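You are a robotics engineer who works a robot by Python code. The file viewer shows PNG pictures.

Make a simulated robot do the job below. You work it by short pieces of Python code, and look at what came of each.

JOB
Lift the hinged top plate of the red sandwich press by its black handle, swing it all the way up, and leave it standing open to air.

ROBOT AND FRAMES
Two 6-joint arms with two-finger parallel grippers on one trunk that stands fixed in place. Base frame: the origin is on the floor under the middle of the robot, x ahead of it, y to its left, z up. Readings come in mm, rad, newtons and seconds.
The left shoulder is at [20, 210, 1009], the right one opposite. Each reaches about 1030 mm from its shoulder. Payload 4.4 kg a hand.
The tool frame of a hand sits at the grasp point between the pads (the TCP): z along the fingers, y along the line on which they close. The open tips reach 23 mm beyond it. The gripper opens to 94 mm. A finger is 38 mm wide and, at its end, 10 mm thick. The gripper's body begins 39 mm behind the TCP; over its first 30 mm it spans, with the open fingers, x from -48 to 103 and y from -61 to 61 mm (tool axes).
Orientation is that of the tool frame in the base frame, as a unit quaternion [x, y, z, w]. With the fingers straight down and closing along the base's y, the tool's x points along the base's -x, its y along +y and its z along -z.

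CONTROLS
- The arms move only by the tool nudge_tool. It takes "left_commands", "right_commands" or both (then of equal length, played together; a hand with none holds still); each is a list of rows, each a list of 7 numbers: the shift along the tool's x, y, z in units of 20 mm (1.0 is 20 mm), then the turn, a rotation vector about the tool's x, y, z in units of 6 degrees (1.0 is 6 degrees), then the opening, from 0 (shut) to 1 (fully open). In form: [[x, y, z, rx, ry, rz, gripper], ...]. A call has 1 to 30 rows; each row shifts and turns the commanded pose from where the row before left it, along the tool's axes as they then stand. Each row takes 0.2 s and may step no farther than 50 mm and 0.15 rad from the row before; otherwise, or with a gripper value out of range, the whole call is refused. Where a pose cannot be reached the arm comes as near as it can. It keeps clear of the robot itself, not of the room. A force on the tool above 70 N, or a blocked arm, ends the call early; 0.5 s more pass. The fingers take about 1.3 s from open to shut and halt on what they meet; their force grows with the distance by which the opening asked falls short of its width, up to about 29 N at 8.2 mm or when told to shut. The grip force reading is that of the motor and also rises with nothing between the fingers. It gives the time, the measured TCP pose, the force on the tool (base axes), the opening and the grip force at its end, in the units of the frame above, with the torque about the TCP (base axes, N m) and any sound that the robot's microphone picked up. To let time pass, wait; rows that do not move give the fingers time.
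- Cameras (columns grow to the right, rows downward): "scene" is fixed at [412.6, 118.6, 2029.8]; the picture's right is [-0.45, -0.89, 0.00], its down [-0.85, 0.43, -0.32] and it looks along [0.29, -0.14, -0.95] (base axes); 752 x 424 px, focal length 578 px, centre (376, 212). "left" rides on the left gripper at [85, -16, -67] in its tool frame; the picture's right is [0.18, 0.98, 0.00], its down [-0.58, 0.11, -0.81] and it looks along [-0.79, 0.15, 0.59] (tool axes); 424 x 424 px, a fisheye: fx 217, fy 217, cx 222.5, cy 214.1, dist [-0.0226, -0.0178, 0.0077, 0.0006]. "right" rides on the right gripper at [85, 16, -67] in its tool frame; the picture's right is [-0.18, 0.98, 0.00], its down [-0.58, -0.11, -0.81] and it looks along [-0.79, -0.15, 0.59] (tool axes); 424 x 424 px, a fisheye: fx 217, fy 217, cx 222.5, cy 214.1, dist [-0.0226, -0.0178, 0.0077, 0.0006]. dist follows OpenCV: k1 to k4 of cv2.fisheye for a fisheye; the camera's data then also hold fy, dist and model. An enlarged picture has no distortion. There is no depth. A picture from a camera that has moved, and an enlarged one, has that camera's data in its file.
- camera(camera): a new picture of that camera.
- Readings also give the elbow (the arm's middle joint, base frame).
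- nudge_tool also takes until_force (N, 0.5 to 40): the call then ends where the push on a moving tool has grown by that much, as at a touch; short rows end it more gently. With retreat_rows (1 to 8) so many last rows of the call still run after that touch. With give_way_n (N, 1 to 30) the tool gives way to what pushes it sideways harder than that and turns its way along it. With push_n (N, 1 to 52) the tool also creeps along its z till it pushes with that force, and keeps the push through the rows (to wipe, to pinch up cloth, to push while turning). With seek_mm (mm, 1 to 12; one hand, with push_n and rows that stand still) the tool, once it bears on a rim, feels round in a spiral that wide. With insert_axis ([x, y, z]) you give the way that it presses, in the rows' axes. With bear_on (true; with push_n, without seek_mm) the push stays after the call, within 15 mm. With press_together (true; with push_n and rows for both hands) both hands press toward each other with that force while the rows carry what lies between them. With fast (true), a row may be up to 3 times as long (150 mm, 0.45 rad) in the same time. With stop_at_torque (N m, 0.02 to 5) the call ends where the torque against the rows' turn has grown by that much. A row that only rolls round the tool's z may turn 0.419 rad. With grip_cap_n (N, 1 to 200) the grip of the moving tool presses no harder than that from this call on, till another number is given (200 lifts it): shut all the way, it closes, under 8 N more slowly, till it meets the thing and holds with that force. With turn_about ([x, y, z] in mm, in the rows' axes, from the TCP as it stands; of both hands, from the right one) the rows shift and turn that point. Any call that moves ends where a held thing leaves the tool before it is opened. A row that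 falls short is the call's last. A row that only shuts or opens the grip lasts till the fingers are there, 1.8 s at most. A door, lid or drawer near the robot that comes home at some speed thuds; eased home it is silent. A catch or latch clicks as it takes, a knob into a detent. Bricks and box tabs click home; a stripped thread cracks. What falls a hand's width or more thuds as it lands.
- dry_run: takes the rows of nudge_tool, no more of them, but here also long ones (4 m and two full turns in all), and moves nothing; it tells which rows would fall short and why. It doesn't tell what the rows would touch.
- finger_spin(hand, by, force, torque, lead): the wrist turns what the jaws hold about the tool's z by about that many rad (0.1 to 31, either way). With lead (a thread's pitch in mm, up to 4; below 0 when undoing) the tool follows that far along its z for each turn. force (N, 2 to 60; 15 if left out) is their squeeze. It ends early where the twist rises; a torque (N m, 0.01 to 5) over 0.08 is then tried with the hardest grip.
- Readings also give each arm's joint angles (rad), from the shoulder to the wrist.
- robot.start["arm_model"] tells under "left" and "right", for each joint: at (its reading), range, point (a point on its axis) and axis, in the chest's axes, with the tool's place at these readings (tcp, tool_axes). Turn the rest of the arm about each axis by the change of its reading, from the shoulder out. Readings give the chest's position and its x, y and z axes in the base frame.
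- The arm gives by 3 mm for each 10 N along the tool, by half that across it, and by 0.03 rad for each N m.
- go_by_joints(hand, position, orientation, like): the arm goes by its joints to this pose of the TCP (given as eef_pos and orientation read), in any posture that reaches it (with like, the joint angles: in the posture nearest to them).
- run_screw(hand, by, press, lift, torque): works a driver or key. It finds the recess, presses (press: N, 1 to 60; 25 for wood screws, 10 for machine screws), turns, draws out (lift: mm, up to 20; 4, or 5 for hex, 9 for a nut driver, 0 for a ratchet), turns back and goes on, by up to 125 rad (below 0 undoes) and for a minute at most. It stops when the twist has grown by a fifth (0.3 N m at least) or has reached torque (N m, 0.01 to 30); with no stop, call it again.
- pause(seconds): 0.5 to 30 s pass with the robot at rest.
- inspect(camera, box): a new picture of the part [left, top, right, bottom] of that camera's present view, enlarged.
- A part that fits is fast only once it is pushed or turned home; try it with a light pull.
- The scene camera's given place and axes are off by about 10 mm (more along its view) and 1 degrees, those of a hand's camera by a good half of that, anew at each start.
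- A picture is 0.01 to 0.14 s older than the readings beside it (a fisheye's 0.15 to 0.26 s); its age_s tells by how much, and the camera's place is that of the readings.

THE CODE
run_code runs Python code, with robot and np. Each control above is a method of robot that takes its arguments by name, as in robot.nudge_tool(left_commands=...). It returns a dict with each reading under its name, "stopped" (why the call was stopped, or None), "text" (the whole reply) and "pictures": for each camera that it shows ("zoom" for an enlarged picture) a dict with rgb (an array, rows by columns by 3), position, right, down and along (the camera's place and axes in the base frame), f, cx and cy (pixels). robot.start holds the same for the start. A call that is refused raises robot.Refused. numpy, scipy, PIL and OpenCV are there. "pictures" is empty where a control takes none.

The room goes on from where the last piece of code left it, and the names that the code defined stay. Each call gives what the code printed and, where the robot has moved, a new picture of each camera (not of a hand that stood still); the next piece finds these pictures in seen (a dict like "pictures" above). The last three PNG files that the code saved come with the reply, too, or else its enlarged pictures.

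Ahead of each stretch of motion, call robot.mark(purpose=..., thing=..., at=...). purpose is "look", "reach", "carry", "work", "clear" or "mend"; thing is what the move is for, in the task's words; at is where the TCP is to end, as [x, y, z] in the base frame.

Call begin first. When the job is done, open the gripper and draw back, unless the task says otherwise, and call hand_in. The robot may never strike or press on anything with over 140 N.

Request:
begin()

```text
The code runs in /workdir/runs/start0.
time_s: 0.0
left_eef_pos: [414.2, 172.9, 1452.2]
left_orientation: [0.0, 1.0, 0.0, 0.0]
left_wrist_force: [-0.2, 0.5, -0.6]
left_moment: [0.01, 0.03, 0.01]
left_width: 94.0
left_grasp_force: 0.1
left_joint angles: [-0.707, 0.133, 0.0, 1.297, -0.283, 1.93, 0.637]
left_elbow: [99.0, 302.3, 1462.7]
right_eef_pos: [403.1, -197.4, 1463.4]
right_orientation: [0.0, 1.0, 0.001, 0.0]
right_wrist_force: [0.0, 0.4, 0.1]
right_moment: [-0.03, 0.01, 0.01]
right_width: 94.0
right_grasp_force: 0.1
right_joint angles: [-0.689, 0.099, 0.0, 1.29, -0.291, 1.965, 0.606]
right_elbow: [86.6, -315.1, 1460.4]
chest position: [0.2, -0.1, 1008.1]
chest axes: [[1.0, 0.0, 0.0], [0.0, 1.0, 0.0], [0.0, 0.0, 1.0]]
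at 0 s; pictures: scene, right, left
```

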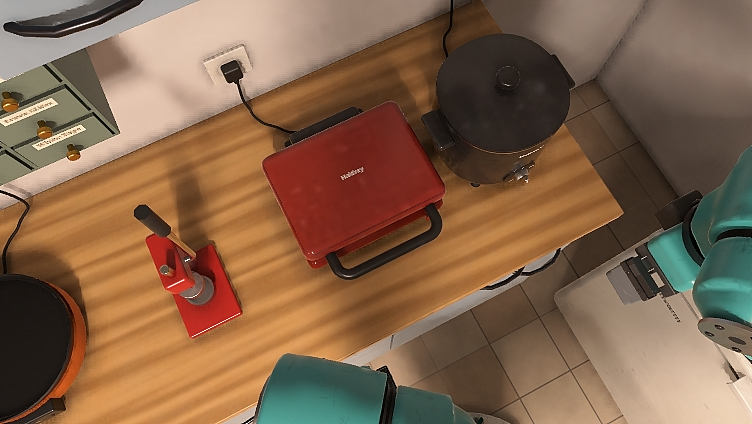

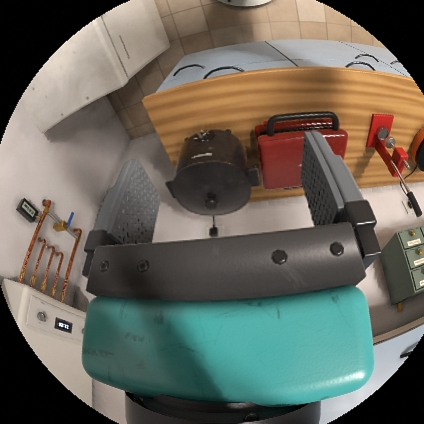

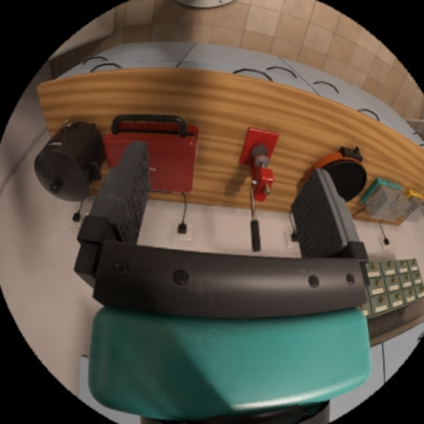

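```python
import pickle
print(robot.start.keys())
print(robot.start["arm_model"])
for k,v in robot.start["pictures"].items():
    print(k,{a:b for a,b in v.items() if a!='rgb'})
z1=robot.inspect(camera="scene",box=[240,80,470,300])
print({a:b for a,b in z1['pictures']['zoom'].items() if a!='rgb'}, z1['pictures']['zoom']['rgb'].shape)
z2=robot.inspect(camera="left",box=[90,95,210,215])
print({a:b for a,b in z2['pictures']['zoom'].items() if a!='rgb'}, z2['pictures']['zoom']['rgb'].shape)
z3=robot.inspect(camera="right",box=[240,90,360,210])
print({a:b for a,b in z3['pictures']['zoom'].items() if a!='rgb'})
```

```text
dict_keys(['stopped', 'text', 'time_s', 'left_eef_pos', 'left_orientation', 'left_wrist_force', 'left_moment', 'left_width', 'left_grasp_force', 'left_joint angles', 'left_elbow', 'right_eef_pos', 'right_orientation', 'right_wrist_force', 'right_moment', 'right_width', 'right_grasp_force', 'right_joint angles', 'right_elbow', 'chest position', 'chest axes', 'pictures', 'arm_model'])
{'left': {'at': [-0.70738, 0.13247, 0.0, 1.29748, -0.28257, 1.93051, 0.63652], 'range': [[-2.25147, 2.25147], [-1.46608, 2.05949], [0.0, 0.0], [0.03491, 2.56563], [-2.86234, 2.86234], [-2.00713, 2.00713], [-3.00197, 3.00197]], 'point': [[20.0, 148.4, -167.7], [20.0, 209.6, 0.0], [34.1, 246.0, 134.7], [97.8, 304.2, 453.1], [182.6, 255.7, 531.8], [414.2, 172.5, 620.6], [414.2, 172.4, 550.6]], 'axis': [[0.0, 0.3429, 0.9394], [0.6498, 0.714, -0.2606], [0.0, 0.0, 0.0], [0.6498, 0.714, -0.2606], [-0.7526, 0.5562, -0.3526], [0.5942, 0.8043, 0.0003], [-0.0006, 0.0001, 1.0]], 'slides': [False, False, False, False, False, False, False], 'tcp': [414.3, 172.4, 443.6], 'tool_axes': [[-1.0, -0.0002, -0.0006], [-0.0002, 1.0, -0.0001], [0.0006, -0.0001, -1.0]]}, 'right': {'at': [-0.68888, 0.09948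, 0.0, 1.2898, -0.29077, 1.96472, 0.60545], 'range': [[-2.25147, 2.25147], [-1.46608, 2.05949], [0.0, 0.0], [0.03491, 2.56563], [-2.86234, 2.86234], [-2.00713, 2.00713], [-3.00197, 3.00197]], 'point': [[20.0, -148.4, -167.7], [20.0, -209.6, 0.0], [30.8, -249.2, 134.2], [87.4, -315.7, 452.3], [171.7, -271.6, 534.1], [403.1, -197.3, 630.7], [403.1, -197.3, 560.7]], 'axis': [[0.0, 0.3429, -0.9394], [-0.6357, 0.7251, 0.2647], [0.0, 0.0, 0.0], [-0.6357, 0.7251, 0.2647], [0.7593, 0.5255, 0.3839], [-0.5691, 0.8223, 0.0], [0.0, 0.0, -1.0]], 'slides': [False, False, False, False, False, False, False], 'tcp': [403.1, -197.3, 453.7], 'tool_axes': [[-1.0, 0.0001, 0.0], [0.0001, 1.0, 0.0], [0.0, 0.0, -1.0]]}}
scene {'position': array([ 412.6,  118.6, 2029.8]), 'right': array([-0.4499, -0.8931,  0.    ]), 'down': array([-0.8461,  0.4262, -0.3201]), 'along': array([ 0.2859, -0.144 , -0.9474]), 'f': 577.9, 'cx': 376.0, 'cy': 212.0, 'age_s': 0.088}
right {'position': array([ 318.3, -181. , 1530.4]), 'right': array([1.841e-01, 9.829e-01, 3.000e-04]), 'down': array([ 0.5814, -0.1091,  0.8063]), 'along': array([ 0.7926, -0.1482, -0.5915]), 'f': 217.0, 'cx': 222.5, 'cy': 214.1, 'fy': 217.0, 'dist': array([-0.0226, -0.0178,  0.0077,  0.0006]), 'model': 'fisheye', 'age_s': 0.174}
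left {'position': array([ 329.3,  157.2, 1520.7]), 'right': array([-1.852e-01,  9.827e-01, -4.000e-04]), 'down': array([0.581 , 0.1098, 0.8065]), 'along': array([ 0.7926,  0.149 , -0.5912]), 'f': 217.0, 'cx': 222.5, 'cy': 214.1, 'fy': 217.0, 'dist': array([-0.0226, -0.0178,  0.0077,  0.0006]), 'model': 'fisheye', 'age_s': 0.183}
{'position': array([ 412.6,  118.6, 2029.8]), 'right': array([-0.4499, -0.8931,  0.    ]), 'down': array([-0.8461,  0.4262, -0.3201]), 'along': array([ 0.2859, -0.144 , -0.9474]), 'f': 1113.8, 'cx': 416.5, 'cy': 254.4, 'age_s': 0.088} (424, 752, 3)
{'position': array([ 329.3,  157.2, 1520.7]), 'right': array([-1.852e-01,  9.827e-01, -4.000e-04]), 'down': array([0.581 , 0.1098, 0.8065]), 'along': array([ 0.7926,  0.149 , -0.5912]), 'f': 550.0, 'cx': 455.7, 'cy': 415.3, 'age_s': 0.183} (424, 424, 3)
{'position': array([ 318.3, -181. , 1530.4]), 'right': array([1.841e-01, 9.829e-01, 3.000e-04]), 'down': array([ 0.5814, -0.1091,  0.8063]), 'along': array([ 0.7926, -0.1482, -0.5915]), 'f': 525.2, 'cx': -42.6, 'cy': 427.3, 'age_s': 0.174}
at 0 s; pictures: 002_zoom.png, 003_zoom.png, 004_zoom.png
```

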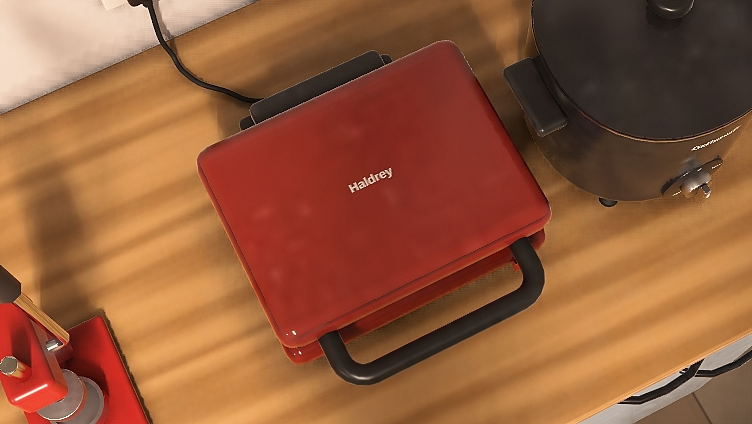

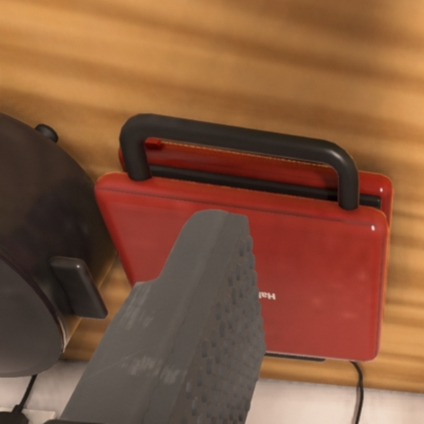

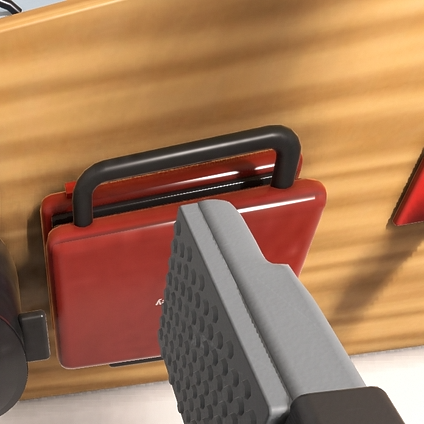

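```python
from scipy.spatial.transform import Rotation as Rot
from PIL import Image
import cv2
def ray(p,u,v):
    if p.get('model')=='fisheye':
        K=np.array([[p['f'],0,p['cx']],[0,p['fy'],p['cy']],[0,0,1]])
        x,y=cv2.fisheye.undistortPoints(np.array([[[u,v]]],float),K,np.array(p['dist'],float))[0,0]
    else:
        x=(u-p['cx'])/p['f']; y=(v-p['cy'])/p['f']
    d=x*np.array(p['right'])+y*np.array(p['down'])+np.array(p['along'])
    return np.array(p['position'],float),d/np.linalg.norm(d)
def proj(p,X):
    d=np.array(X,float)-p['position']
    c=np.array([d@p['right'],d@p['down'],d@p['along']])
    if p.get('model')=='fisheye':
        r=np.hypot(c[0],c[1]); th=np.arctan2(r,c[2]); k=p['dist']
        td=th*(1+k[0]*th**2+k[1]*th**4+k[2]*th**6+k[3]*th**8)
        return np.array([p['cx']+p['f']*td*c[0]/r,p['cy']+p['fy']*td*c[1]/r])
    return np.array([p['cx']+p['f']*c[0]/c[2],p['cy']+p['f']*c[1]/c[2]])
def tri(obs):
    A=np.zeros((3,3));b=np.zeros(3)
    for p,u,v in obs:
        o,d=ray(p,u,v);M=np.eye(3)-np.outer(d,d);A+=M;b+=M@o
    X=np.linalg.solve(A,b)
    return X,[np.round(proj(p,X)-[u,v],1) for p,u,v in obs]
def onz(p,u,v,z):
    o,d=ray(p,u,v);return o+d*(z-o[2])/d[2]
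S=z1['pictures']['zoom'];L=z2['pictures']['zoom'];R=z3['pictures']['zoom']
np.set_printoptions(suppress=True,precision=1)
print('handle root +y',tri([(S,329,336),(L,348,205),(R,282,183)]))
print('handle root -y',tri([(S,519,243),(L,139,175),(R,83,221)]))
print('handle corner +y',tri([(S,353,373),(L,342,156),(R,286,138)]))
print('handle corner -y',tri([(S,535,286),(L,134,128),(R,87,179)]))
print('lid back +y',tri([(S,199,156),(L,375,358)]))
print('lid back -y',tri([(S,452,43),(R,62,366)]))
print('lid front +y',tri([(S,286,343),(L,384,217),(R,323,186)]))
print('lid front -y',tri([(S,549,215),(L,98,183),(R,50,232)]))
a=robot.inspect(camera="scene",box=[310,190,460,290]);
b=robot.inspect(camera="scene",box=[255,90,405,175]);
c=robot.inspect(camera="scene",box=[0,0,300,170]);
```

```text
handle root +y (array([678.9,  93.9, 999.9]), [array([-15.7,  17.4]), array([-13.4,  -3.6]), array([-8.4, 11.2])])
handle root -y (array([ 686. , -113.2,  995.1]), [array([-16.8,  12.5]), array([-13. ,  -4.6]), array([-7.8,  8.5])])
handle corner +y (array([636.1,  87.5, 989. ]), [array([-13.4,  19.6]), array([-12.1,  -0.3]), array([-10.7,  12. ])])
handle corner -y (array([ 641.3, -108.3,  987.9]), [array([-16.1,  12.9]), array([-13.4,  -4.8]), array([-8.3,  9.3])])
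lid back +y (array([915.2, 131.3, 999.7]), [array([-19.1,   8.6]), array([-15. ,  -1.8])])
lid back -y (array([ 885.9, -150.2, 1034.4]), [array([-8.5, 15.6]), array([-8.9,  9.2])])
lid front +y (array([ 686.7,  133.3, 1004.5]), [array([-14.6,  20.4]), array([-12.5,  -0.3]), array([-10.2,  10.9])])
lid front -y (array([ 696. , -152. ,  999.4]), [array([-16.5,  13.7]), array([-12. ,  -7.8]), array([-8.2, 12.7])])
at 0 s; pictures: 005_zoom.png, 006_zoom.png, 007_zoom.png
```

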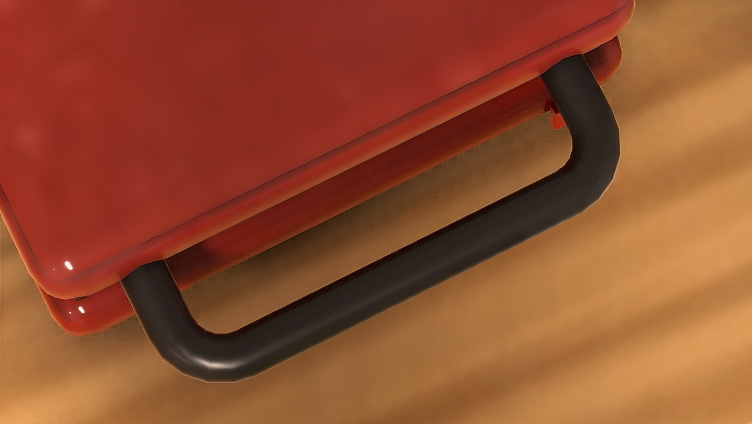

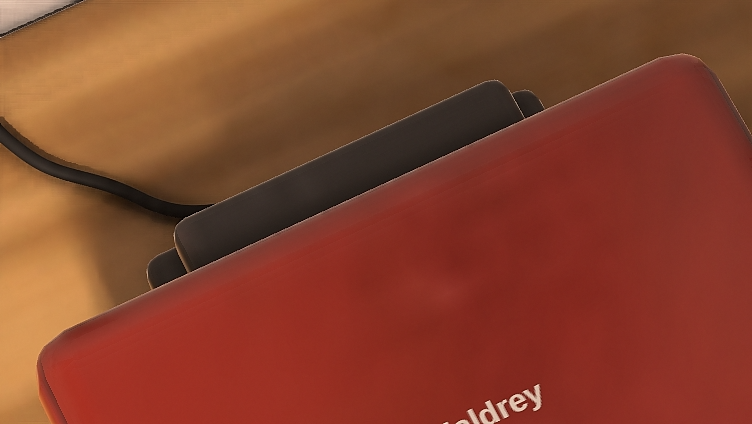

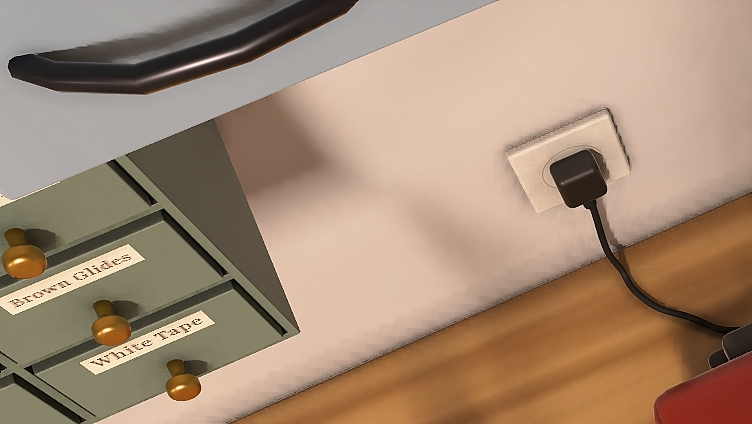

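```python
d1=robot.inspect(camera="right",box=[250,110,290,150])
d2=robot.inspect(camera="left",box=[103,105,143,145])
d3=robot.inspect(camera="scene",box=[400,195,450,230])
```

```text
at 0 s; pictures: 008_zoom.png, 009_zoom.png, 010_zoom.png
```

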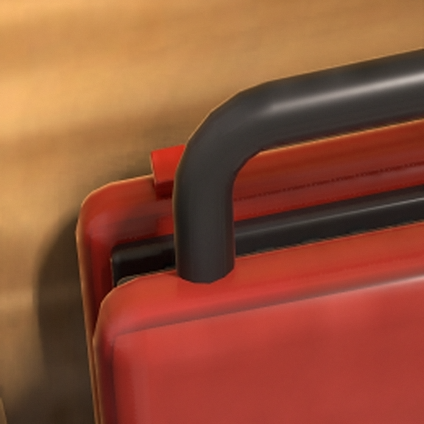

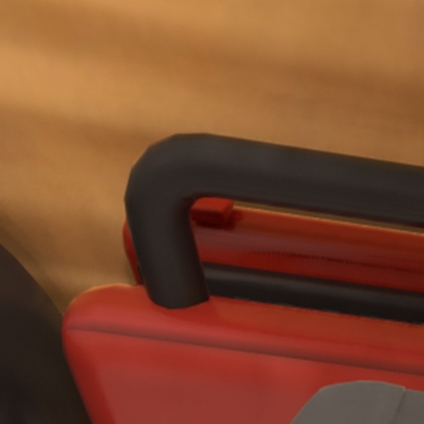

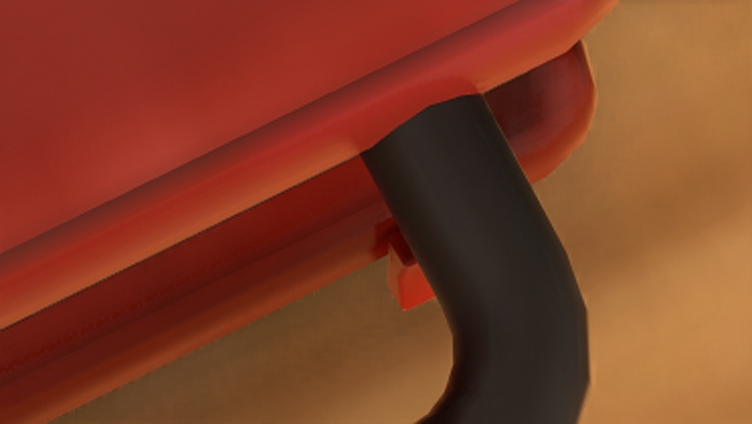

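```python
def Z(cam,box):
    return robot.inspect(camera=cam,box=box)['pictures']['zoom']
e1=Z("scene",[130,195,270,345]); e2=Z("left",[225,120,300,205]); e3=Z("right",[355,105,424,180])
```

```text
at 0 s; pictures: 011_zoom.png, 012_zoom.png, 013_zoom.png
```

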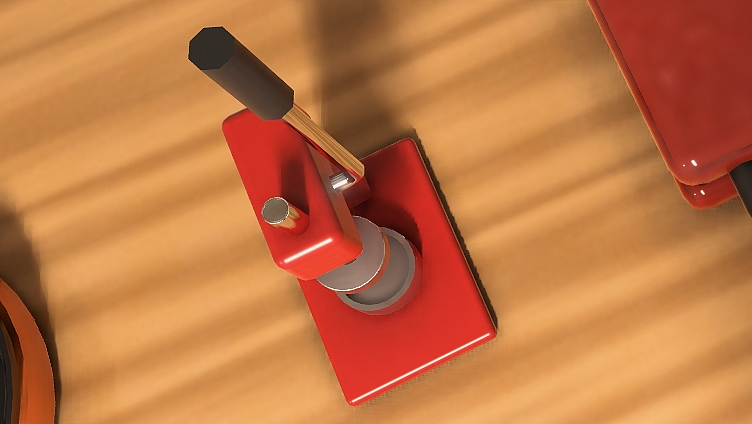

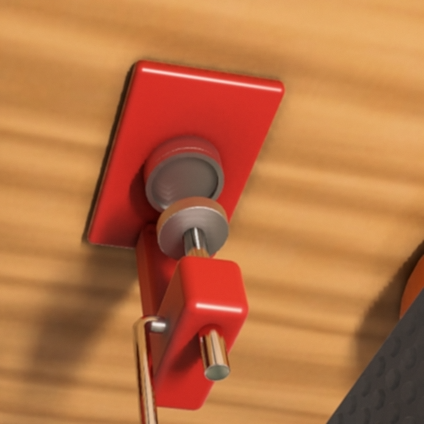

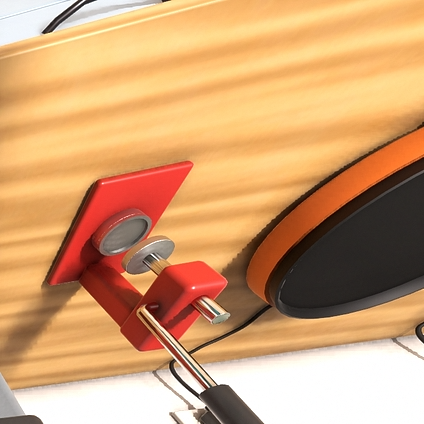

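```python
f1=Z("scene",[410,50,640,230]); f2=Z("left",[25,70,125,200]); f3=Z("right",[135,85,265,215])
```

```text
at 0 s; pictures: 014_zoom.png, 015_zoom.png, 016_zoom.png
```

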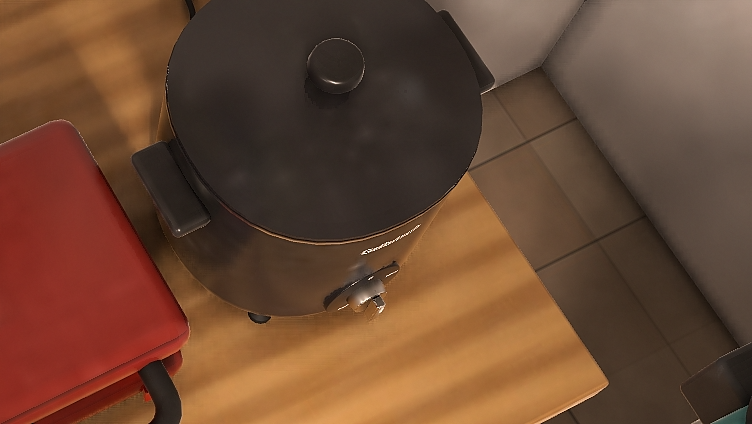

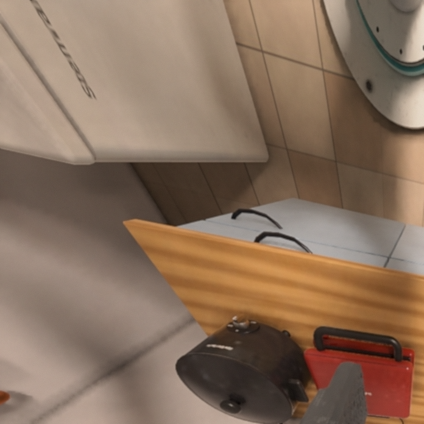

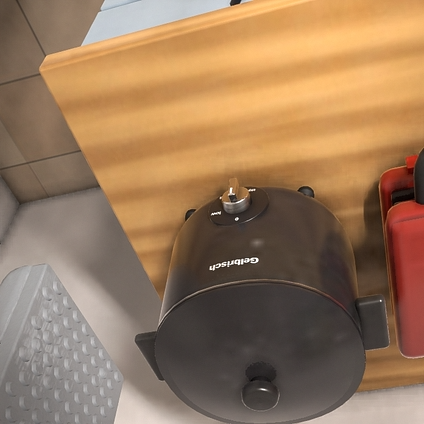

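```python
from scipy.optimize import least_squares
D1,D2,D3=[d['pictures']['zoom'] for d in (d1,d2,d3)]
pts={
 'cap_f-y':[('s',e1,495,333),('l',e2,137,64),('r',e3,99,181)],
 'cap_f+y':[('s',e1,350,404),('l',e2,284,84),('r',e3,192,162)],
 'cap_b-y':[('s',e1,412,139),('l',e2,88,243),('r',e3,49,284)],
 'rod':[('s',e1,275,210),('l',e2,217,372),('r',e3,221,319)],
 'ctr':[('s',f1,607,383),('l',f2,123,222),('r',f3,39,69)],
 'knob':[('s',f1,335,62),('l',f2,230,407),('r',f3,260,397)],
 'foot':[('s',f1,259,317),('l',f2,286,333),('r',f3,306,192)],
 'txt':[('s',f1,392,241),('l',f2,220,347),('r',f3,234,263)],
 'root-y':[('s',D3,425,110),('l',D2,180,307),('r',D1,205,283)],
 'sw':[('s',D3,404,309),('l',D2,232,203)],
}
def adj(p,d):
    q=dict(p);Rr=Rot.from_rotvec(d[3:]).as_matrix()
    q['position']=p['position']+d[:3]
    for k in('right','down','along'):q[k]=Rr@p[k]
    return q
names=list(pts)
X0=np.array([tri([(p,u,v) for c,p,u,v in pts[n]])[0] for n in names])
sig={'s':[7,7,14,.012,.012,.012],'l':[4,4,4,.008,.008,.008],'r':[4,4,4,.008,.008,.008]}
def res(x):
    dd={'s':x[:6],'l':x[6:12],'r':x[12:18]};X=x[18:].reshape(-1,3);r=[]
    for n,Xi in zip(names,X):
        for c,p,u,v in pts[n]:
            r+=list((proj(adj(p,dd[c]),Xi)-[u,v])/p['f']/(0.0012 if c=='s' else 0.002))
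    for c in dd:r+=list(dd[c]/sig[c])
    r+=[(X[0,2]-X[1,2])/1,(X[0,2]-X[2,2])/1]
    return np.array(r)
o=least_squares(res,np.r_[np.zeros(18),X0.ravel()],x_scale='jac')
dd={'s':o.x[:6],'l':o.x[6:12],'r':o.x[12:18]}
for c in dd:print(c,dd[c][:3],np.degrees(dd[c][3:]))
print(o.cost)
for n,X in zip(names,o.x[18:].reshape(-1,3)):print(n,X)
Sa,La,Ra=adj(S,dd['s']),adj(L,dd['l']),adj(R,dd['r'])
print('handle root +y',tri([(Sa,329,336),(La,348,205),(Ra,282,183)]))
print('handle root -y',tri([(Sa,519,243),(La,139,175),(Ra,83,221)]))
print('handle corner +y',tri([(Sa,353,373),(La,342,156),(Ra,286,138)]))
print('handle corner -y',tri([(Sa,535,286),(La,134,128),(Ra,87,179)]))
print('lid back +y',tri([(Sa,199,156),(La,375,358)]))
print('lid back -y',tri([(Sa,452,43),(Ra,62,366)]))
print('lid front +y',tri([(Sa,286,343),(La,384,217),(Ra,323,186)]))
print('lid front -y',tri([(Sa,549,215),(La,98,183),(Ra,50,232)]))
```

```text
s [-2.5  9.9  9.1] [0.8 0.5 1.2]
l [ 0.4 -4.  -1.2] [ 0.2  0.4 -0.1]
r [0.4 0.8 0.5] [ 0.  -0.2 -0.5]
16.302561713825785
cap_f-y [668.9 305.8 905.1]
cap_f+y [666.6 412.8 904.6]
cap_b-y [825.9 310.2 905.7]
rod [ 741.1  360.9 1119.8]
ctr [ 522.3 -479.8  897.8]
knob [ 801.9 -308.8 1134.2]
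foot [ 708.8 -234.6  901.6]
txt [ 681.4 -309.3 1050.9]
root-y [ 690.6 -105.7  990.7]
sw [674.4 -98.2 937.3]
handle root +y (array([681.1, 103.9, 988.8]), [array([-0.2, -0.5]), array([-0.3, -0.5]), array([0.4, 0. ])])
handle root -y (array([ 685.8, -105.4,  988.5]), [array([ 0.2, -0.3]), array([ 0.1, -0.2]), array([0.2, 0. ])])
handle corner +y (array([637.3,  97.3, 978.4]), [array([1.5, 2. ]), array([1.5, 3.1]), array([-1.6,  0. ])])
handle corner -y (array([ 640.5, -100.4,  981.8]), [array([0.2, 0.1]), array([0.2, 0. ]), array([-0. ,  0.3])])
lid back +y (array([ 905.1,  147.6, 1000. ]), [array([-1.1,  0.4]), array([-0.9, -0.1])])
lid back -y (array([ 905.9, -138.6, 1006.2]), [array([ 0.3, -0.4]), array([ 0.3, -0.2])])
lid front +y (array([689.7, 144.2, 992.4]), [array([0.7, 1.4]), array([0.7, 2.5]), array([-1.2, -0.6])])
lid front -y (array([ 695.9, -144.5,  992.6]), [array([0.9, 1.6]), array([ 1.3, -3.2]), array([-0.4,  4.7])])
at 0 s; pictures: none, as the robot has not moved
```

```python
A_=adj(a['pictures']['zoom'],dd['s']);B_=adj(b['pictures']['zoom'],dd['s'])
C_=adj(Z("scene",[0,0,300,170]),dd['s'])
for z in (980,985):
    print('bar edges',z,[onz(A_,u,v,z) for u,v in [(260,322),(280,368),(540,182),(565,222)]])
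for z in (980,990,1000):
    print('hinge blk',z,[onz(B_,u,v,z) for u,v in [(177,222),(497,79),(188,272),(524,117)]])
for z in (950,960,970):
    print('hinge low',z,[onz(B_,u,v,z) for u,v in [(148,262),(532,90)]])
print('wall',[onz(C_,u,v,897) for u,v in [(232,421),(500,303),(750,193)]])
g1=Z("left",[130,170,210,250]); g2=Z("right",[255,165,315,225]); 
g3=Z("left",[340,250,424,400])
```

```text
bar edges 980 [array([640.7,  67.2, 980. ]), array([618.3,  68. , 980. ]), array([644.5, -73. , 980. ]), array([623.1, -74.7, 980. ])]
bar edges 985 [array([639.6,  67.5, 985. ]), array([617.3,  68.3, 985. ]), array([643.4, -72.1, 985. ]), array([622.1, -73.7, 985. ])]
hinge blk 980 [array([944.4,  76.1, 980. ]), array([946.7, -67.3, 980. ]), array([922.1,  80.7, 980. ]), array([926.2, -70. , 980. ])]
hinge blk 990 [array([939.3,  76.6, 990. ]), array([941.6, -65.5, 990. ]), array([917.3,  81.2, 990. ]), array([921.3, -68.1, 990. ])]
hinge blk 1000 [array([ 934.3,   77.1, 1000. ]), array([ 936.5,  -63.6, 1000. ]), array([ 912.5,   81.6, 1000. ]), array([ 916.4,  -66.3, 1000. ])]
hinge low 950 [array([948. ,  92.5, 950. ]), array([950.8, -84. , 950. ])]
hinge low 960 [array([943. ,  92.9, 960. ]), array([945.8, -82. , 960. ])]
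hinge low 970 [array([938.1,  93.2, 970. ]), array([940.8, -80.1, 970. ])]
wall [array([1095.3,  483.3,  897. ]), array([1100.6,  237.1,  897. ]), array([1105.8,   -4.3,  897. ])]
at 0 s; pictures: 018_zoom.png, 019_zoom.png, 020_zoom.png
```

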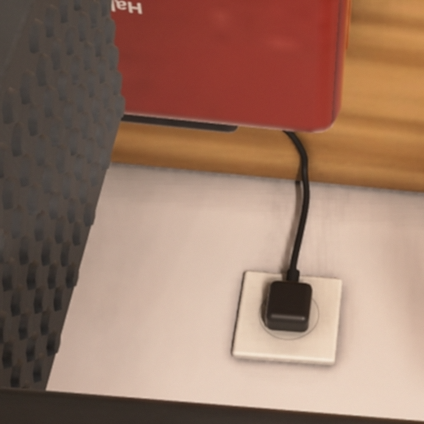

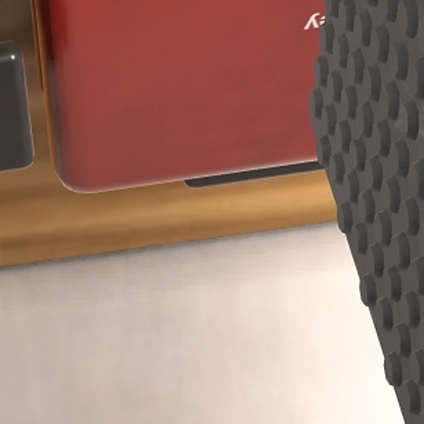

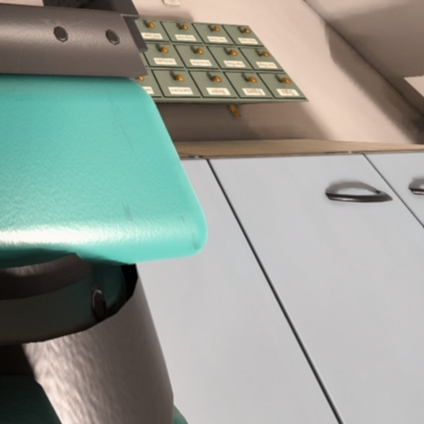

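```python
G1,G2,G3=adj(g1,dd['l']),adj(g2,dd['r']),adj(g3,dd['l'])
print('blk +y',tri([(B_,177,222),(G1,236,131)]))
print('blk -y',tri([(B_,499,80),(G2,188,187)]))
print('lid back+y',tri([(B_,50,341),(G1,326,127)]))
print('lid back-y',tri([(B_,693,56),(G2,72,189)]))
# cabinet edge: intersect two planes
def plane(p,a,b):
    o,d1=ray(p,*a);o,d2=ray(p,*b);n=np.cross(d1,d2);n/=np.linalg.norm(n);return n,n@o
n1,c1=plane(C_,(10,198),(495,2));n2,c2=plane(G3,(210,159),(420,152))
for y in (0,300,600):
    print('cab',y,np.linalg.solve([[n1[0],n1[2]],[n2[0],n2[2]]],[c1-n1[1]*y,c2-n2[1]*y]))
AM=robot.start['arm_model'];CH=np.array(robot.start['chest position'])
def fk(h,q):
    m=AM[h];Rr=np.eye(3);t=np.zeros(3);P=[]
    for i in range(7):
        p=np.array(m['point'][i]);P.append(Rr@p+t+CH)
        ax=np.array(m['axis'][i])
        if not ax.any():continue
        Ri=Rot.from_rotvec(ax/np.linalg.norm(ax)*(q[i]-m['at'][i])).as_matrix()
        t=t+Rr@(p-Ri@p);Rr=Rr@Ri
    return Rr@np.array(m['tcp'])+t+CH,Rr@np.array(m['tool_axes']).T,np.array(P)
def ik(h,p,Rm,q0):
    idx=[0,1,3,4,5,6];rg=np.array(AM[h]['range'])[idx]
    def f(x):
        q=np.zeros(7);q[idx]=x;pp,RR,_=fk(h,q)
        return np.r_[pp-p,200*Rot.from_matrix(RR@Rm.T).as_rotvec()]
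    o=least_squares(f,np.clip(np.array(q0)[idx],rg[:,0]+1e-4,rg[:,1]-1e-4),bounds=(rg[:,0],rg[:,1]))
    q=np.zeros(7);q[idx]=o.x;return q,np.linalg.norm(o.fun)
def ori(pitch,sgn,yaw=0):
    a=np.radians(pitch);z=np.array([np.cos(a),0,-np.sin(a)]);x=np.array([0,sgn,0.]);y=np.cross(z,x)
    return Rot.from_euler('z',yaw,degrees=True).as_matrix()@np.c_[x,y,z]
from scipy.spatial.transform import Slerp
np.set_printoptions(precision=2)
H=np.array([920,0,968.]);
def hp(th,y):
    r=np.array([632-H[0],0,981-H[2]]);return H+Rot.from_euler('y',th,degrees=True).apply(r)+[0,y,0]
for h,y in(('left',40),('right',-40)):
  for sgn in(1,-1):
    print(h,sgn)
    q=np.array(robot.start[h+'_joint angles']);p0=np.array(robot.start[h+'_eef_pos']);R0=Rot.from_quat(robot.start[h+'_orientation'])
    sl=Slerp([0,1],Rot.concatenate([R0,Rot.from_matrix(ori(35,sgn))]))
    for s in np.linspace(0,1,11)[1:]:
        q,e=ik(h,p0+(hp(0,y)-p0)*s,sl(s).as_matrix(),q)
        if e>1 or s in(.5,1):print('  s',round(s,1),q,round(e,1),fk(h,q)[2][3])
    for th in(15,30,45,60,75,90,95,100,105,110):
        q,e=ik(h,hp(th,y),ori(35-25*min(th,95)/95,sgn),q);print('  th',th,hp(th,y),q,round(e,1),fk(h,q)[2][3])
```

```text
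blk +y (array([942.7,  77.1, 983.5]), [array([-2. ,  0.5]), array([-1.2, -0.2])])
blk -y (array([941.2, -66.1, 989.2]), [array([-0.2,  0.2]), array([-0.1,  0.2])])
lid back+y (array([909.8, 143.4, 998.2]), [array([-4. ,  1.4]), array([-2.3, -0.3])])
lid back-y (array([ 906. , -135.8, 1010.6]), [array([-1. ,  1.5]), array([-0.9,  1. ])])
cab 0 [ 809.2 1580.6]
cab 300 [ 804.4 1581.1]
cab 600 [ 799.5 1581.6]
left 1
  s 0.5 [-0.63  0.22  0.    2.02 -0.89  1.02  0.34] 0.0 [ 134.32  284.44 1457.17]
  s 1.0 [-0.26  0.66  0.    2.21 -2.52  0.76  0.96] 0.0 [ 327.22  250.59 1360.74]
  th 15 [ 645.18   40.   1055.1 ] [-0.31  0.56  0.    2.16 -2.43  0.72  0.86] 0.0 [ 289.93  257.42 1389.22]
  th 30 [ 677.08   40.   1123.26] [-0.34  0.52  0.    2.05 -2.34  0.66  0.73] 0.0 [ 272.2   259.29 1400.93]
  th 45 [ 725.55   40.   1180.84] [-0.34  0.54  0.    1.87 -2.26  0.6   0.61] 0.0 [ 278.04  253.45 1397.83]
  th 60 [ 787.26   40.   1223.92] [-0.34  0.61  0.    1.65 -2.2   0.54  0.49] 0.0 [ 305.14  239.57 1379.87]
  th 75 [ 858.02   40.   1249.55] [-0.32  0.74  0.    1.38 -2.14  0.48  0.37] 0.0 [ 348.35  217.96 1343.59]
  th 90 [ 933.   40. 1256.] [-0.29  0.93  0.    1.02 -2.02  0.4   0.2 ] 0.0 [ 401.98  185.71 1280.1 ]
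  th 95 [ 958.05   40.   1253.77] [-0.29  1.01  0.    0.86 -1.93  0.37  0.08] 0.0 [ 421.45  169.52 1248.32]
  th 100 [ 982.81   40.   1249.37] [-0.31  1.15  0.    0.6  -1.59  0.36 -0.27] 0.0 [ 442.51  136.02 1199.31]
  th 105 [1007.1    40.   1242.82] [-0.31  1.26  0.    0.4  -1.39  0.36 -0.49] 14.2 [ 455.77  114.14 1154.71]
  th 110 [1030.72   40.   1234.19] [-0.29  1.28  0.    0.39 -1.49  0.31 -0.4 ] 32.3 [ 461.02  119.63 1141.92]
left -1
  s 0.5 [-0.55  0.14  0.    2.01 -0.53  0.7   1.56] 0.0 [ 111.48  313.69 1456.56]
  s 0.8 [-0.37  0.38  0.    2.21 -1.68  0.38  3.  ] 27.2 [ 218.5   280.77 1427.51]
  s 0.9 [-0.38  0.5   0.    2.13 -1.55  0.42  3.  ] 62.5 [ 260.84  254.63 1408.55]
  s 1.0 [-0.37  0.61  0.    2.03 -1.42  0.44  3.  ] 95.7 [ 302.26  228.35 1382.78]
  th 15 [ 645.18   40.   1055.1 ] [-0.41  0.53  0.    1.99 -1.44  0.48  3.  ] 84.6 [ 270.47  238.08 1404.14]
  th 30 [ 677.08   40.   1123.26] [-0.43  0.51  0.    1.89 -1.48  0.51  3.  ] 71.0 [ 260.11  240.15 1410.36]
  th 45 [ 725.55   40.   1180.84] [-0.42  0.54  0.    1.74 -1.53  0.52  3.  ] 57.3 [ 272.19  233.25 1403.37]
  th 60 [ 787.26   40.   1223.92] [-0.4   0.63  0.    1.53 -1.59  0.5   3.  ] 44.3 [ 303.74  218.19 1382.04]
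  th 75 [ 858.02   40.   1249.55] [-0.37  0.77  0.    1.27 -1.64  0.47  3.  ] 31.6 [ 350.06  196.22 1341.75]
  th 90 [ 933.   40. 1256.] [-0.33  0.96  0.    0.93 -1.69  0.41  3.  ] 16.1 [ 405.46  167.19 1272.84]
  th 95 [ 958.05   40.   1253.77] [-0.31  1.04  0.    0.79 -1.71  0.38  3.  ] 9.0 [ 424.47  155.68 1240.42]
  th 100 [ 982.81   40.   1249.37] [-0.31  1.15  0.    0.6  -1.59  0.36  2.87] 0.0 [ 442.52  135.91 1199.24]
  th 105 [1007.1    40.   1242.82] [-0.31  1.26  0.    0.4  -1.39  0.36  2.65] 14.3 [ 455.76  114.11 1154.71]
  th 110 [1030.72   40.   1234.19] [-0.29  1.28  0.    0.39 -1.49  0.31  2.74] 32.3 [ 461.01  119.61 1141.93]
right 1
  s 0.5 [-0.54  0.12  0.    2.01 -0.52  0.72  1.53] 0.0 [ 102.24 -321.26 1456.65]
  s 0.8 [-0.36  0.37  0.    2.22 -1.68  0.38  3.  ] 26.7 [ 214.52 -284.58 1428.82]
  s 0.9 [-0.37  0.49  0.    2.13 -1.55  0.42  3.  ] 62.4 [ 259.07 -256.71 1409.48]
  s 1.0 [-0.37  0.61  0.    2.02 -1.42  0.44  3.  ] 95.7 [ 302.39 -228.4  1382.8 ]
  th 15 [ 645.18  -40.   1055.1 ] [-0.41  0.53  0.    1.99 -1.44  0.48  3.  ] 84.6 [ 270.6  -238.15 1404.17]
  th 30 [ 677.08  -40.   1123.26] [-0.43  0.51  0.    1.89 -1.48  0.51  3.  ] 71.0 [ 260.22 -240.23 1410.38]
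  th 45 [ 725.55  -40.   1180.84] [-0.42  0.54  0.    1.74 -1.53  0.52  3.  ] 57.3 [ 272.3  -233.33 1403.41]
  th 60 [ 787.26  -40.   1223.92] [-0.4   0.63  0.    1.53 -1.59  0.5   3.  ] 44.3 [ 303.83 -218.29 1382.07]
  th 75 [ 858.02  -40.   1249.55] [-0.37  0.77  0.    1.27 -1.64  0.47  3.  ] 31.6 [ 350.13 -196.31 1341.78]
  th 90 [ 933.  -40. 1256.] [-0.33  0.96  0.    0.93 -1.69  0.41  3.  ] 16.1 [ 405.52 -167.29 1272.88]
  th 95 [ 958.05  -40.   1253.77] [-0.31  1.04  0.    0.79 -1.71  0.38  3.  ] 9.0 [ 424.52 -155.78 1240.46]
  th 100 [ 982.81  -40.   1249.37] [-0.31  1.15  0.    0.6  -1.59  0.36  2.87] 0.0 [ 442.57 -135.99 1199.27]
  th 105 [1007.1   -40.   1242.82] [-0.31  1.26  0.    0.4  -1.39  0.36  2.65] 14.3 [ 455.81 -114.2  1154.74]
  th 110 [1030.72  -40.   1234.19] [-0.29  1.28  0.    0.39 -1.49  0.31  2.74] 32.3 [ 461.06 -119.7  1141.96]
right -1
  s 0.5 [-0.62  0.19  0.    2.03 -0.88  1.02  0.32] 0.0 [ 125.3  -293.44 1457.9 ]
  s 1.0 [-0.26  0.66  0.    2.21 -2.52  0.76  0.96] 0.0 [ 327.36 -250.57 1360.75]
  th 15 [ 645.18  -40.   1055.1 ] [-0.31  0.56  0.    2.16 -2.43  0.72  0.86] 0.0 [ 290.07 -257.42 1389.24]
  th 30 [ 677.08  -40.   1123.26] [-0.34  0.52  0.    2.05 -2.34  0.66  0.73] 0.0 [ 272.34 -259.31 1400.96]
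  th 45 [ 725.55  -40.   1180.84] [-0.34  0.54  0.    1.87 -2.26  0.6   0.61] 0.0 [ 278.17 -253.49 1397.86]
  th 60 [ 787.26  -40.   1223.92] [-0.34  0.61  0.    1.65 -2.2   0.54  0.49] 0.0 [ 305.24 -239.61 1379.9 ]
  th 75 [ 858.02  -40.   1249.55] [-0.32  0.74  0.    1.38 -2.14  0.48  0.37] 0.0 [ 348.44 -218.   1343.62]
  th 90 [ 933.  -40. 1256.] [-0.29  0.93  0.    1.02 -2.02  0.4   0.2 ] 0.0 [ 402.05 -185.73 1280.12]
  th 95 [ 958.05  -40.   1253.77] [-0.29  1.01  0.    0.86 -1.93  0.37  0.08] 0.0 [ 421.51 -169.53 1248.33]
  th 100 [ 982.81  -40.   1249.37] [-0.31  1.15  0.    0.6  -1.59  0.36 -0.28] 0.0 [ 442.57 -135.99 1199.27]
  th 105 [1007.1   -40.   1242.82] [-0.31  1.26  0.    0.4  -1.39  0.36 -0.49] 14.3 [ 455.81 -114.2  1154.74]
  th 110 [1030.72  -40.   1234.19] [-0.29  1.28  0.    0.39 -1.49  0.31 -0.4 ] 32.3 [ 461.06 -119.7  1141.96]
at 0 s; pictures: none, as the robot has not moved
```

```python
def rows_from(p0,R0,poses):
    rows=[];p=np.array(p0,float);Rm=R0
    for pp,RR,g in poses:
        rows.append([*(Rm.T@(pp-p)/20),*(np.degrees(Rot.from_matrix(Rm.T@RR).as_rotvec())/6),g])
        p,Rm=pp,RR
    return [[float(v) for v in r] for r in rows]
YAW=1.4
Rg=ori(20,-1,YAW)
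bar=np.array([632.,-35,982])
pre=bar-75*Rg[:,2]
p0=np.array(robot.start['right_eef_pos']);R0=Rot.from_quat(robot.start['right_orientation'])
sl=Slerp([0,1],Rot.concatenate([R0,Rot.from_matrix(Rg)]))
N=22;poses=[];q=np.array(robot.start['right_joint angles'])
c1=np.array([450,-70,1120.])
for i in range(1,N+1):
    t=i/N;s=t*t*(3-2*t)
    p=(1-s)**2*p0+2*s*(1-s)*c1+s*s*pre
    poses.append((p,sl(s).as_matrix(),1-0.4*s))
    q,e=ik('right',p,sl(s).as_matrix(),q);P=fk('right',q)[2];print(p,q,round(e,1),P[3],P[5])
rows=rows_from(p0,R0.as_matrix(),poses)
print(max(np.linalg.norm(r[:3])*20 for r in rows),max(np.radians(np.linalg.norm(r[3:6])*6) for r in rows))
print(robot.dry_run(right_commands=rows)['text'])
```

```text
[ 403.67 -195.87 1459.28] [-0.69  0.1   0.    1.3  -0.3   1.95  0.6 ] 0.0 [  86.53 -316.41 1460.41] [ 402.64 -195.23 1636.28]
[ 405.32 -191.52 1447.53] [-0.7   0.09  0.    1.36 -0.31  1.91  0.59] 0.0 [  82.67 -319.13 1460.31] [ 401.3  -188.06 1624.45]
[ 408.02 -184.72 1429.16] [-0.71  0.07  0.    1.44 -0.34  1.84  0.57] 0.0 [  77.62 -322.65 1460.12] [ 399.11 -176.94 1605.77]
[ 411.77 -175.91 1405.3 ] [-0.72  0.06  0.    1.53 -0.38  1.75  0.55] 0.0 [  72.66 -326.04 1459.86] [ 396.14 -162.7  1581.11]
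[ 416.55 -165.53 1377.09] [-0.73  0.05  0.    1.64 -0.43  1.65  0.53] 0.0 [  68.9  -328.42 1459.66] [ 392.44 -146.22 1551.38]
[ 422.38 -154.02 1345.71] [-0.74  0.05  0.    1.76 -0.5   1.54  0.52] 0.0 [  67.2  -329.07 1459.67] [ 388.16 -128.44 1517.48]
[ 429.25 -141.82 1312.28] [-0.75  0.05  0.    1.88 -0.58  1.42  0.52] 0.0 [  68.2  -327.47 1459.99] [ 383.5  -110.28 1480.34]
[ 437.13 -129.33 1277.87] [-0.75  0.06  0.    1.99 -0.67  1.29  0.53] 0.0 [  72.34 -323.27 1460.6 ] [ 378.72  -92.63 1440.87]
[ 445.97 -116.91 1243.43] [-0.75  0.09  0.    2.1  -0.79  1.17  0.56] 0.0 [  79.96 -316.42 1461.33] [ 374.16  -76.27 1400.02]
[ 455.69 -104.89 1209.82] [-0.73  0.12  0.    2.2  -0.95  1.06  0.62] 0.0 [  91.39 -307.28 1461.74] [ 370.17  -61.87 1358.7 ]
[ 466.16  -93.53 1177.76] [-0.7   0.16  0.    2.3  -1.14  0.96  0.71] 0.0 [ 106.96 -296.65 1461.19] [ 367.1   -49.89 1317.8 ]
[ 477.23  -83.04 1147.84] [-0.66  0.2   0.    2.37 -1.37  0.9   0.82] 0.0 [ 126.92 -285.71 1458.89] [ 365.27  -40.61 1278.2 ]
[ 488.7   -73.57 1120.5 ] [-0.61  0.26  0.    2.43 -1.62  0.87  0.94] 0.0 [ 150.95 -275.58 1454.13] [ 364.89  -34.09 1240.67]
[ 500.34  -65.22 1096.05] [-0.55  0.32  0.    2.46 -1.87  0.88  1.04] 0.0 [ 177.75 -266.88 1446.6 ] [ 366.03  -30.22 1205.89]
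[ 511.86  -58.04 1074.65] [-0.49  0.38  0.    2.47 -2.08  0.92  1.12] 0.0 [ 205.25 -259.95 1436.59] [ 368.65  -28.68 1174.44]
[ 522.97  -52.01 1056.38] [-0.44  0.43  0.    2.48 -2.26  0.96  1.16] 0.0 [ 231.43 -254.98 1424.88] [ 372.51  -29.03 1146.72]
[ 533.33  -47.1  1041.19] [-0.4   0.49  0.    2.47 -2.41  1.01  1.18] 0.0 [ 254.78 -251.99 1412.53] [ 377.24  -30.74 1123.03]
[ 542.59  -43.24 1028.99] [-0.36  0.53  0.    2.46 -2.52  1.06  1.18] 0.0 [ 274.37 -250.7  1400.65] [ 382.36  -33.26 1103.52]
[ 550.4   -40.34 1019.64] [-0.33  0.56  0.    2.45 -2.61  1.09  1.18] 0.0 [ 289.75 -250.61 1390.26] [ 387.29  -36.   1088.24]
[ 556.38  -38.32 1013.01] [-0.31  0.59  0.    2.43 -2.68  1.12  1.17] 0.0 [ 300.77 -251.13 1382.18] [ 391.44  -38.45 1077.22]
[ 560.21  -37.13 1009.01] [-0.29  0.61  0.    2.43 -2.72  1.13  1.16] 0.0 [ 307.45 -251.72 1377.01] [ 394.25  -40.16 1070.49]
[ 561.54  -36.72 1007.65] [-0.29  0.61  0.    2.42 -2.73  1.14  1.15] 0.0 [ 309.73 -251.96 1375.21] [ 395.27  -40.79 1068.19]
37.66055145144304 0.13084911675200417
every row is in reach
at 0 s; pictures: scene
```

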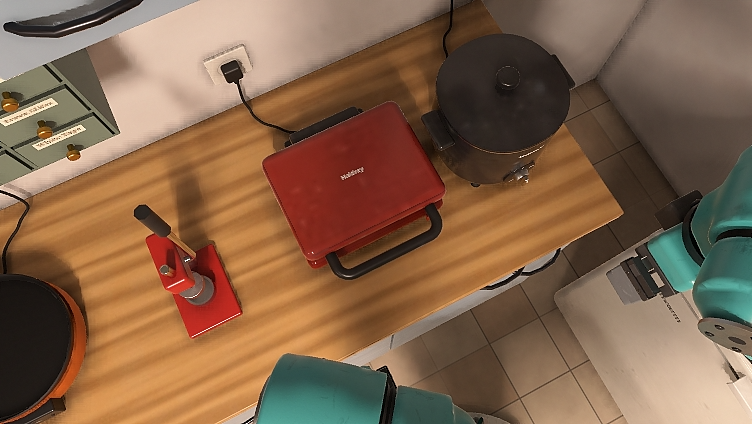

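```python
robot.mark(purpose="reach",thing="black handle of the red sandwich press",at=[float(v) for v in pre])
r=robot.nudge_tool(right_commands=rows)
print(r['text'])
cmdP,cmdR=pre.copy(),Rg.copy()
```

```text
time_s: 4.8
left_eef_pos: [414.2, 173.0, 1452.2]
left_orientation: [0.0, 1.0, 0.0, 0.0]
left_wrist_force: [0.2, -0.1, 0.5]
left_moment: [-0.01, -0.03, 0.0]
left_width: 94.0
left_grasp_force: 0.0
left_joint angles: [-0.707, 0.133, 0.0, 1.297, -0.283, 1.93, 0.637]
left_elbow: [99.0, 302.3, 1462.7]
right_eef_pos: [562.1, -38.1, 1007.0]
right_orientation: [0.586, -0.572, 0.402, -0.41]
right_wrist_force: [-0.4, 0.0, -0.5]
right_moment: [0.02, 0.01, 0.02]
right_width: 58.0
right_grasp_force: 0.1
right_joint angles: [-0.284, 0.614, 0.0, 2.423, -2.738, 1.141, 1.154]
right_elbow: [310.9, -253.1, 1374.3]
right joints allow a turn about the tool's z of: [1.745, -4.014]
chest position: [0.2, -0.1, 1008.1]
chest axes: [[1.0, 0.0, 0.0], [0.0, 1.0, 0.0], [0.0, 0.0, 1.0]]
at 5 s; pictures: scene, right
```

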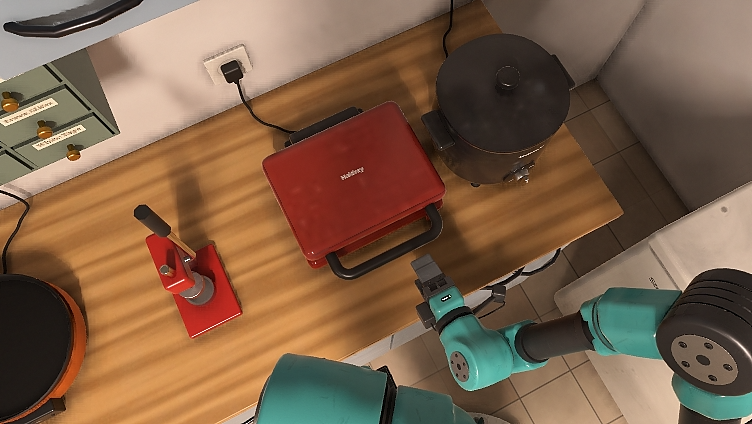

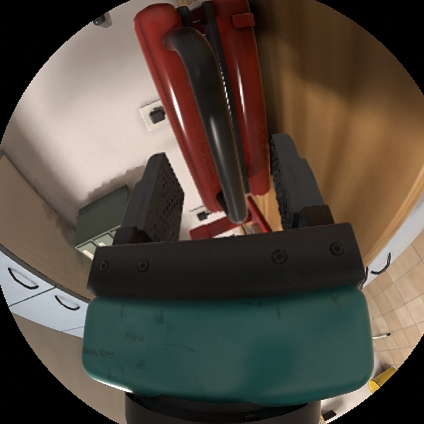

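```python
Rs0=Rot.from_quat(robot.start['right_orientation']).as_matrix()
dloc=np.r_[Rs0.T@dd['r'][:3],Rs0.T@dd['r'][3:]]
def radj(p,rd):
    Rm=Rot.from_quat(rd['right_orientation']).as_matrix()
    return adj(p,np.r_[Rm@dloc[:3],Rm@dloc[3:]])
r_pre=r;V1=seen['right']
h1=Z("right",[125,0,275,120]);h2=Z("right",[165,110,295,240]);h3=Z("scene",[330,200,520,330])
```

```text
at 5 s; pictures: 025_zoom.png, 026_zoom.png, 027_zoom.png
```

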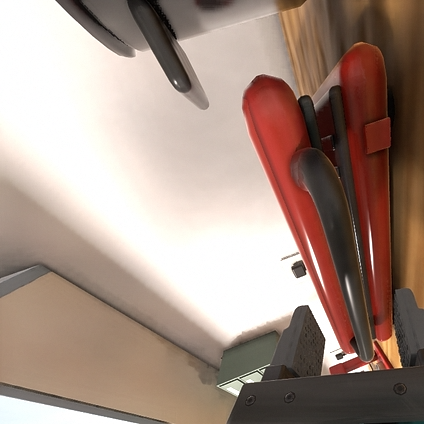

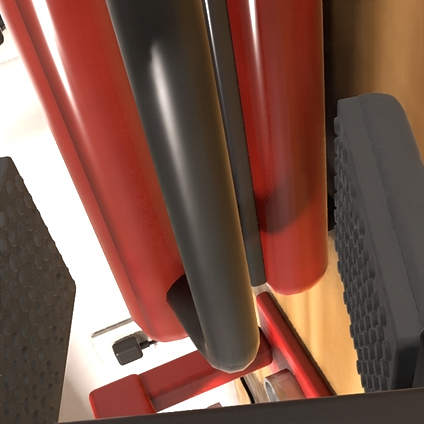

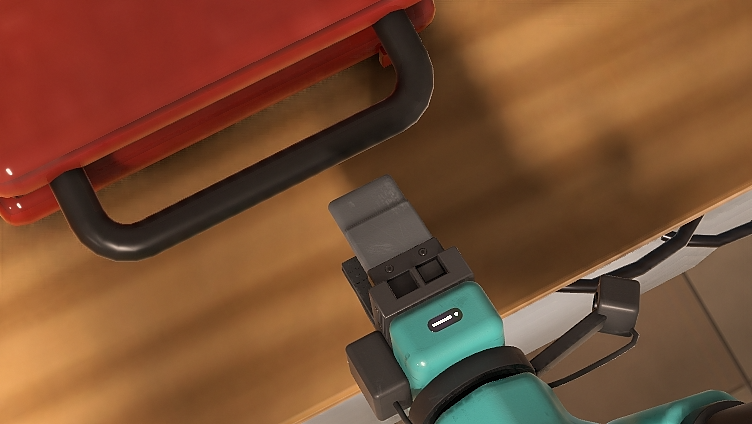

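```python
H1,H2,H3=radj(h1,r),radj(h2,r),adj(h3,dd['s'])
Rm=Rot.from_quat(r['right_orientation']).as_matrix();P=np.array(r['right_eef_pos'])
print(Rm)
for x in(-19,19):print('tip',proj(H3,P+Rm@[x,-29-8,23]),P+Rm@[x,-29-8,23])
edges=[(H2,108,2),(H2,203,2),(H2,186,278),(H2,251,278),(A_,260,322),(A_,280,368),(A_,540,182),(A_,565,222)]
def rb(x):
    c=np.array([x[0],0,x[1]]);ax=np.array([x[2],1,0]);out=[]
    for p,u,v in edges:
        o,d=ray(p,u,v);n=np.cross(ax,d);n/=np.linalg.norm(n);out.append(abs(n@(c-o))-x[3])
    return out
o=least_squares(rb,[631,982,-.02,11]);print(o.x,o.fun,np.degrees(o.x[2]))
print('switch',tri([(H1,365,125),(adj(D1,dd['r']),157,197)]))
def onx(p,u,v,x):
    o,d=ray(p,u,v);return o+d*(x-o[0])/d[0]
print('plates',[onx(H1,u,v,700) for u,v in[(300,104),(312,100),(331,92),(342,90)]])
print('lid',[onx(H1,u,v,695) for u,v in[(250,135),(300,120),(346,110),(388,100)]])
k1=Z("right",[165,0,235,45])
```

```text
[[ 0.02 -0.34  0.94]
 [-1.   -0.01  0.02]
 [ 0.   -0.94 -0.34]]
tip [329.35 199.75] [ 595.89  -18.27 1033.91]
tip [390.78 168.98] [ 596.75  -56.26 1033.99]
[630.51 984.97  -0.03  10.53] [-0.32 -0.4   0.05  0.11  0.4   0.38 -0.14 -0.08] -1.7645276583165725
switch (array([ 685.89, -118.06,  937.59]), [array([0. , 1.1]), array([-1.1,  0.2])])
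plates [array([ 700.  , -135.1 ,  977.98]), array([ 700.  , -135.18,  969.14]), array([ 700.  , -135.9 ,  954.82]), array([ 700.  , -135.37,  946.75])]
lid [array([ 695.  , -129.41, 1017.81]), array([ 695.  , -129.02,  981.66]), array([ 695.  , -127.16,  947.41]), array([ 695.  , -125.73,  914.31])]
at 5 s; pictures: 028_zoom.png
```

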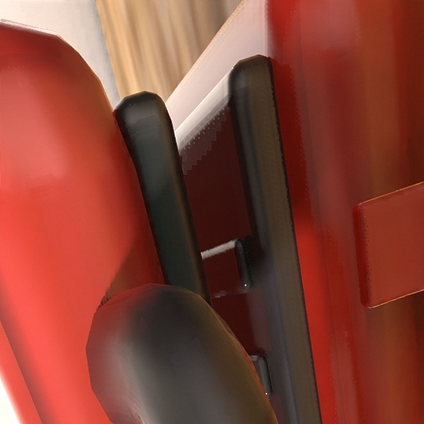

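```python
def go(poses,**kw):
    global cmdP,cmdR
    rows=rows_from(cmdP,cmdR,poses)
    r=robot.nudge_tool(right_commands=rows,**kw)
    if r['stopped']:
        cmdP=np.array(r['right_eef_pos']);cmdR=Rot.from_quat(r['right_orientation']).as_matrix()
    else: cmdP,cmdR=poses[-1][0].copy(),poses[-1][1].copy()
    print('\n'.join(l for l in r['text'].split('\n') if not l.startswith(('left','chest'))),'\nstopped',r['stopped'],'cmd',cmdP)
    return r
bar=np.array([631.3,-35,985.]);tg=bar-1.5*Rg[:,2]
poses=[]
for i in range(1,7):
    t=i/6;s=t*t*(3-2*t);poses.append((pre+(tg-pre)*s,Rg,0.6-0.1*s))
robot.mark(purpose="reach",thing="black handle of the red sandwich press",at=[float(v) for v in tg])
poses.append((tg,Rg,0.0))
r=go(poses,grip_cap_n=16)
r_g=r
```

```text
time_s: 7.9
right_eef_pos: [629.5, -37.0, 987.3]
right_orientation: [0.586, -0.571, 0.403, -0.41]
right_wrist_force: [1.5, 0.2, 3.3]
right_moment: [0.0, 0.03, 0.04]
right_width: 22.1
right_grasp_force: 14.1
right_joint angles: [-0.232, 0.707, 0.0, 2.241, -2.777, 1.056, 1.124]
right_elbow: [346.5, -247.5, 1343.6]
right joints allow a turn about the tool's z of: [1.745, -4.014] 
stopped None cmd [629.89 -35.03 985.51]
at 8 s; pictures: scene, right
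```

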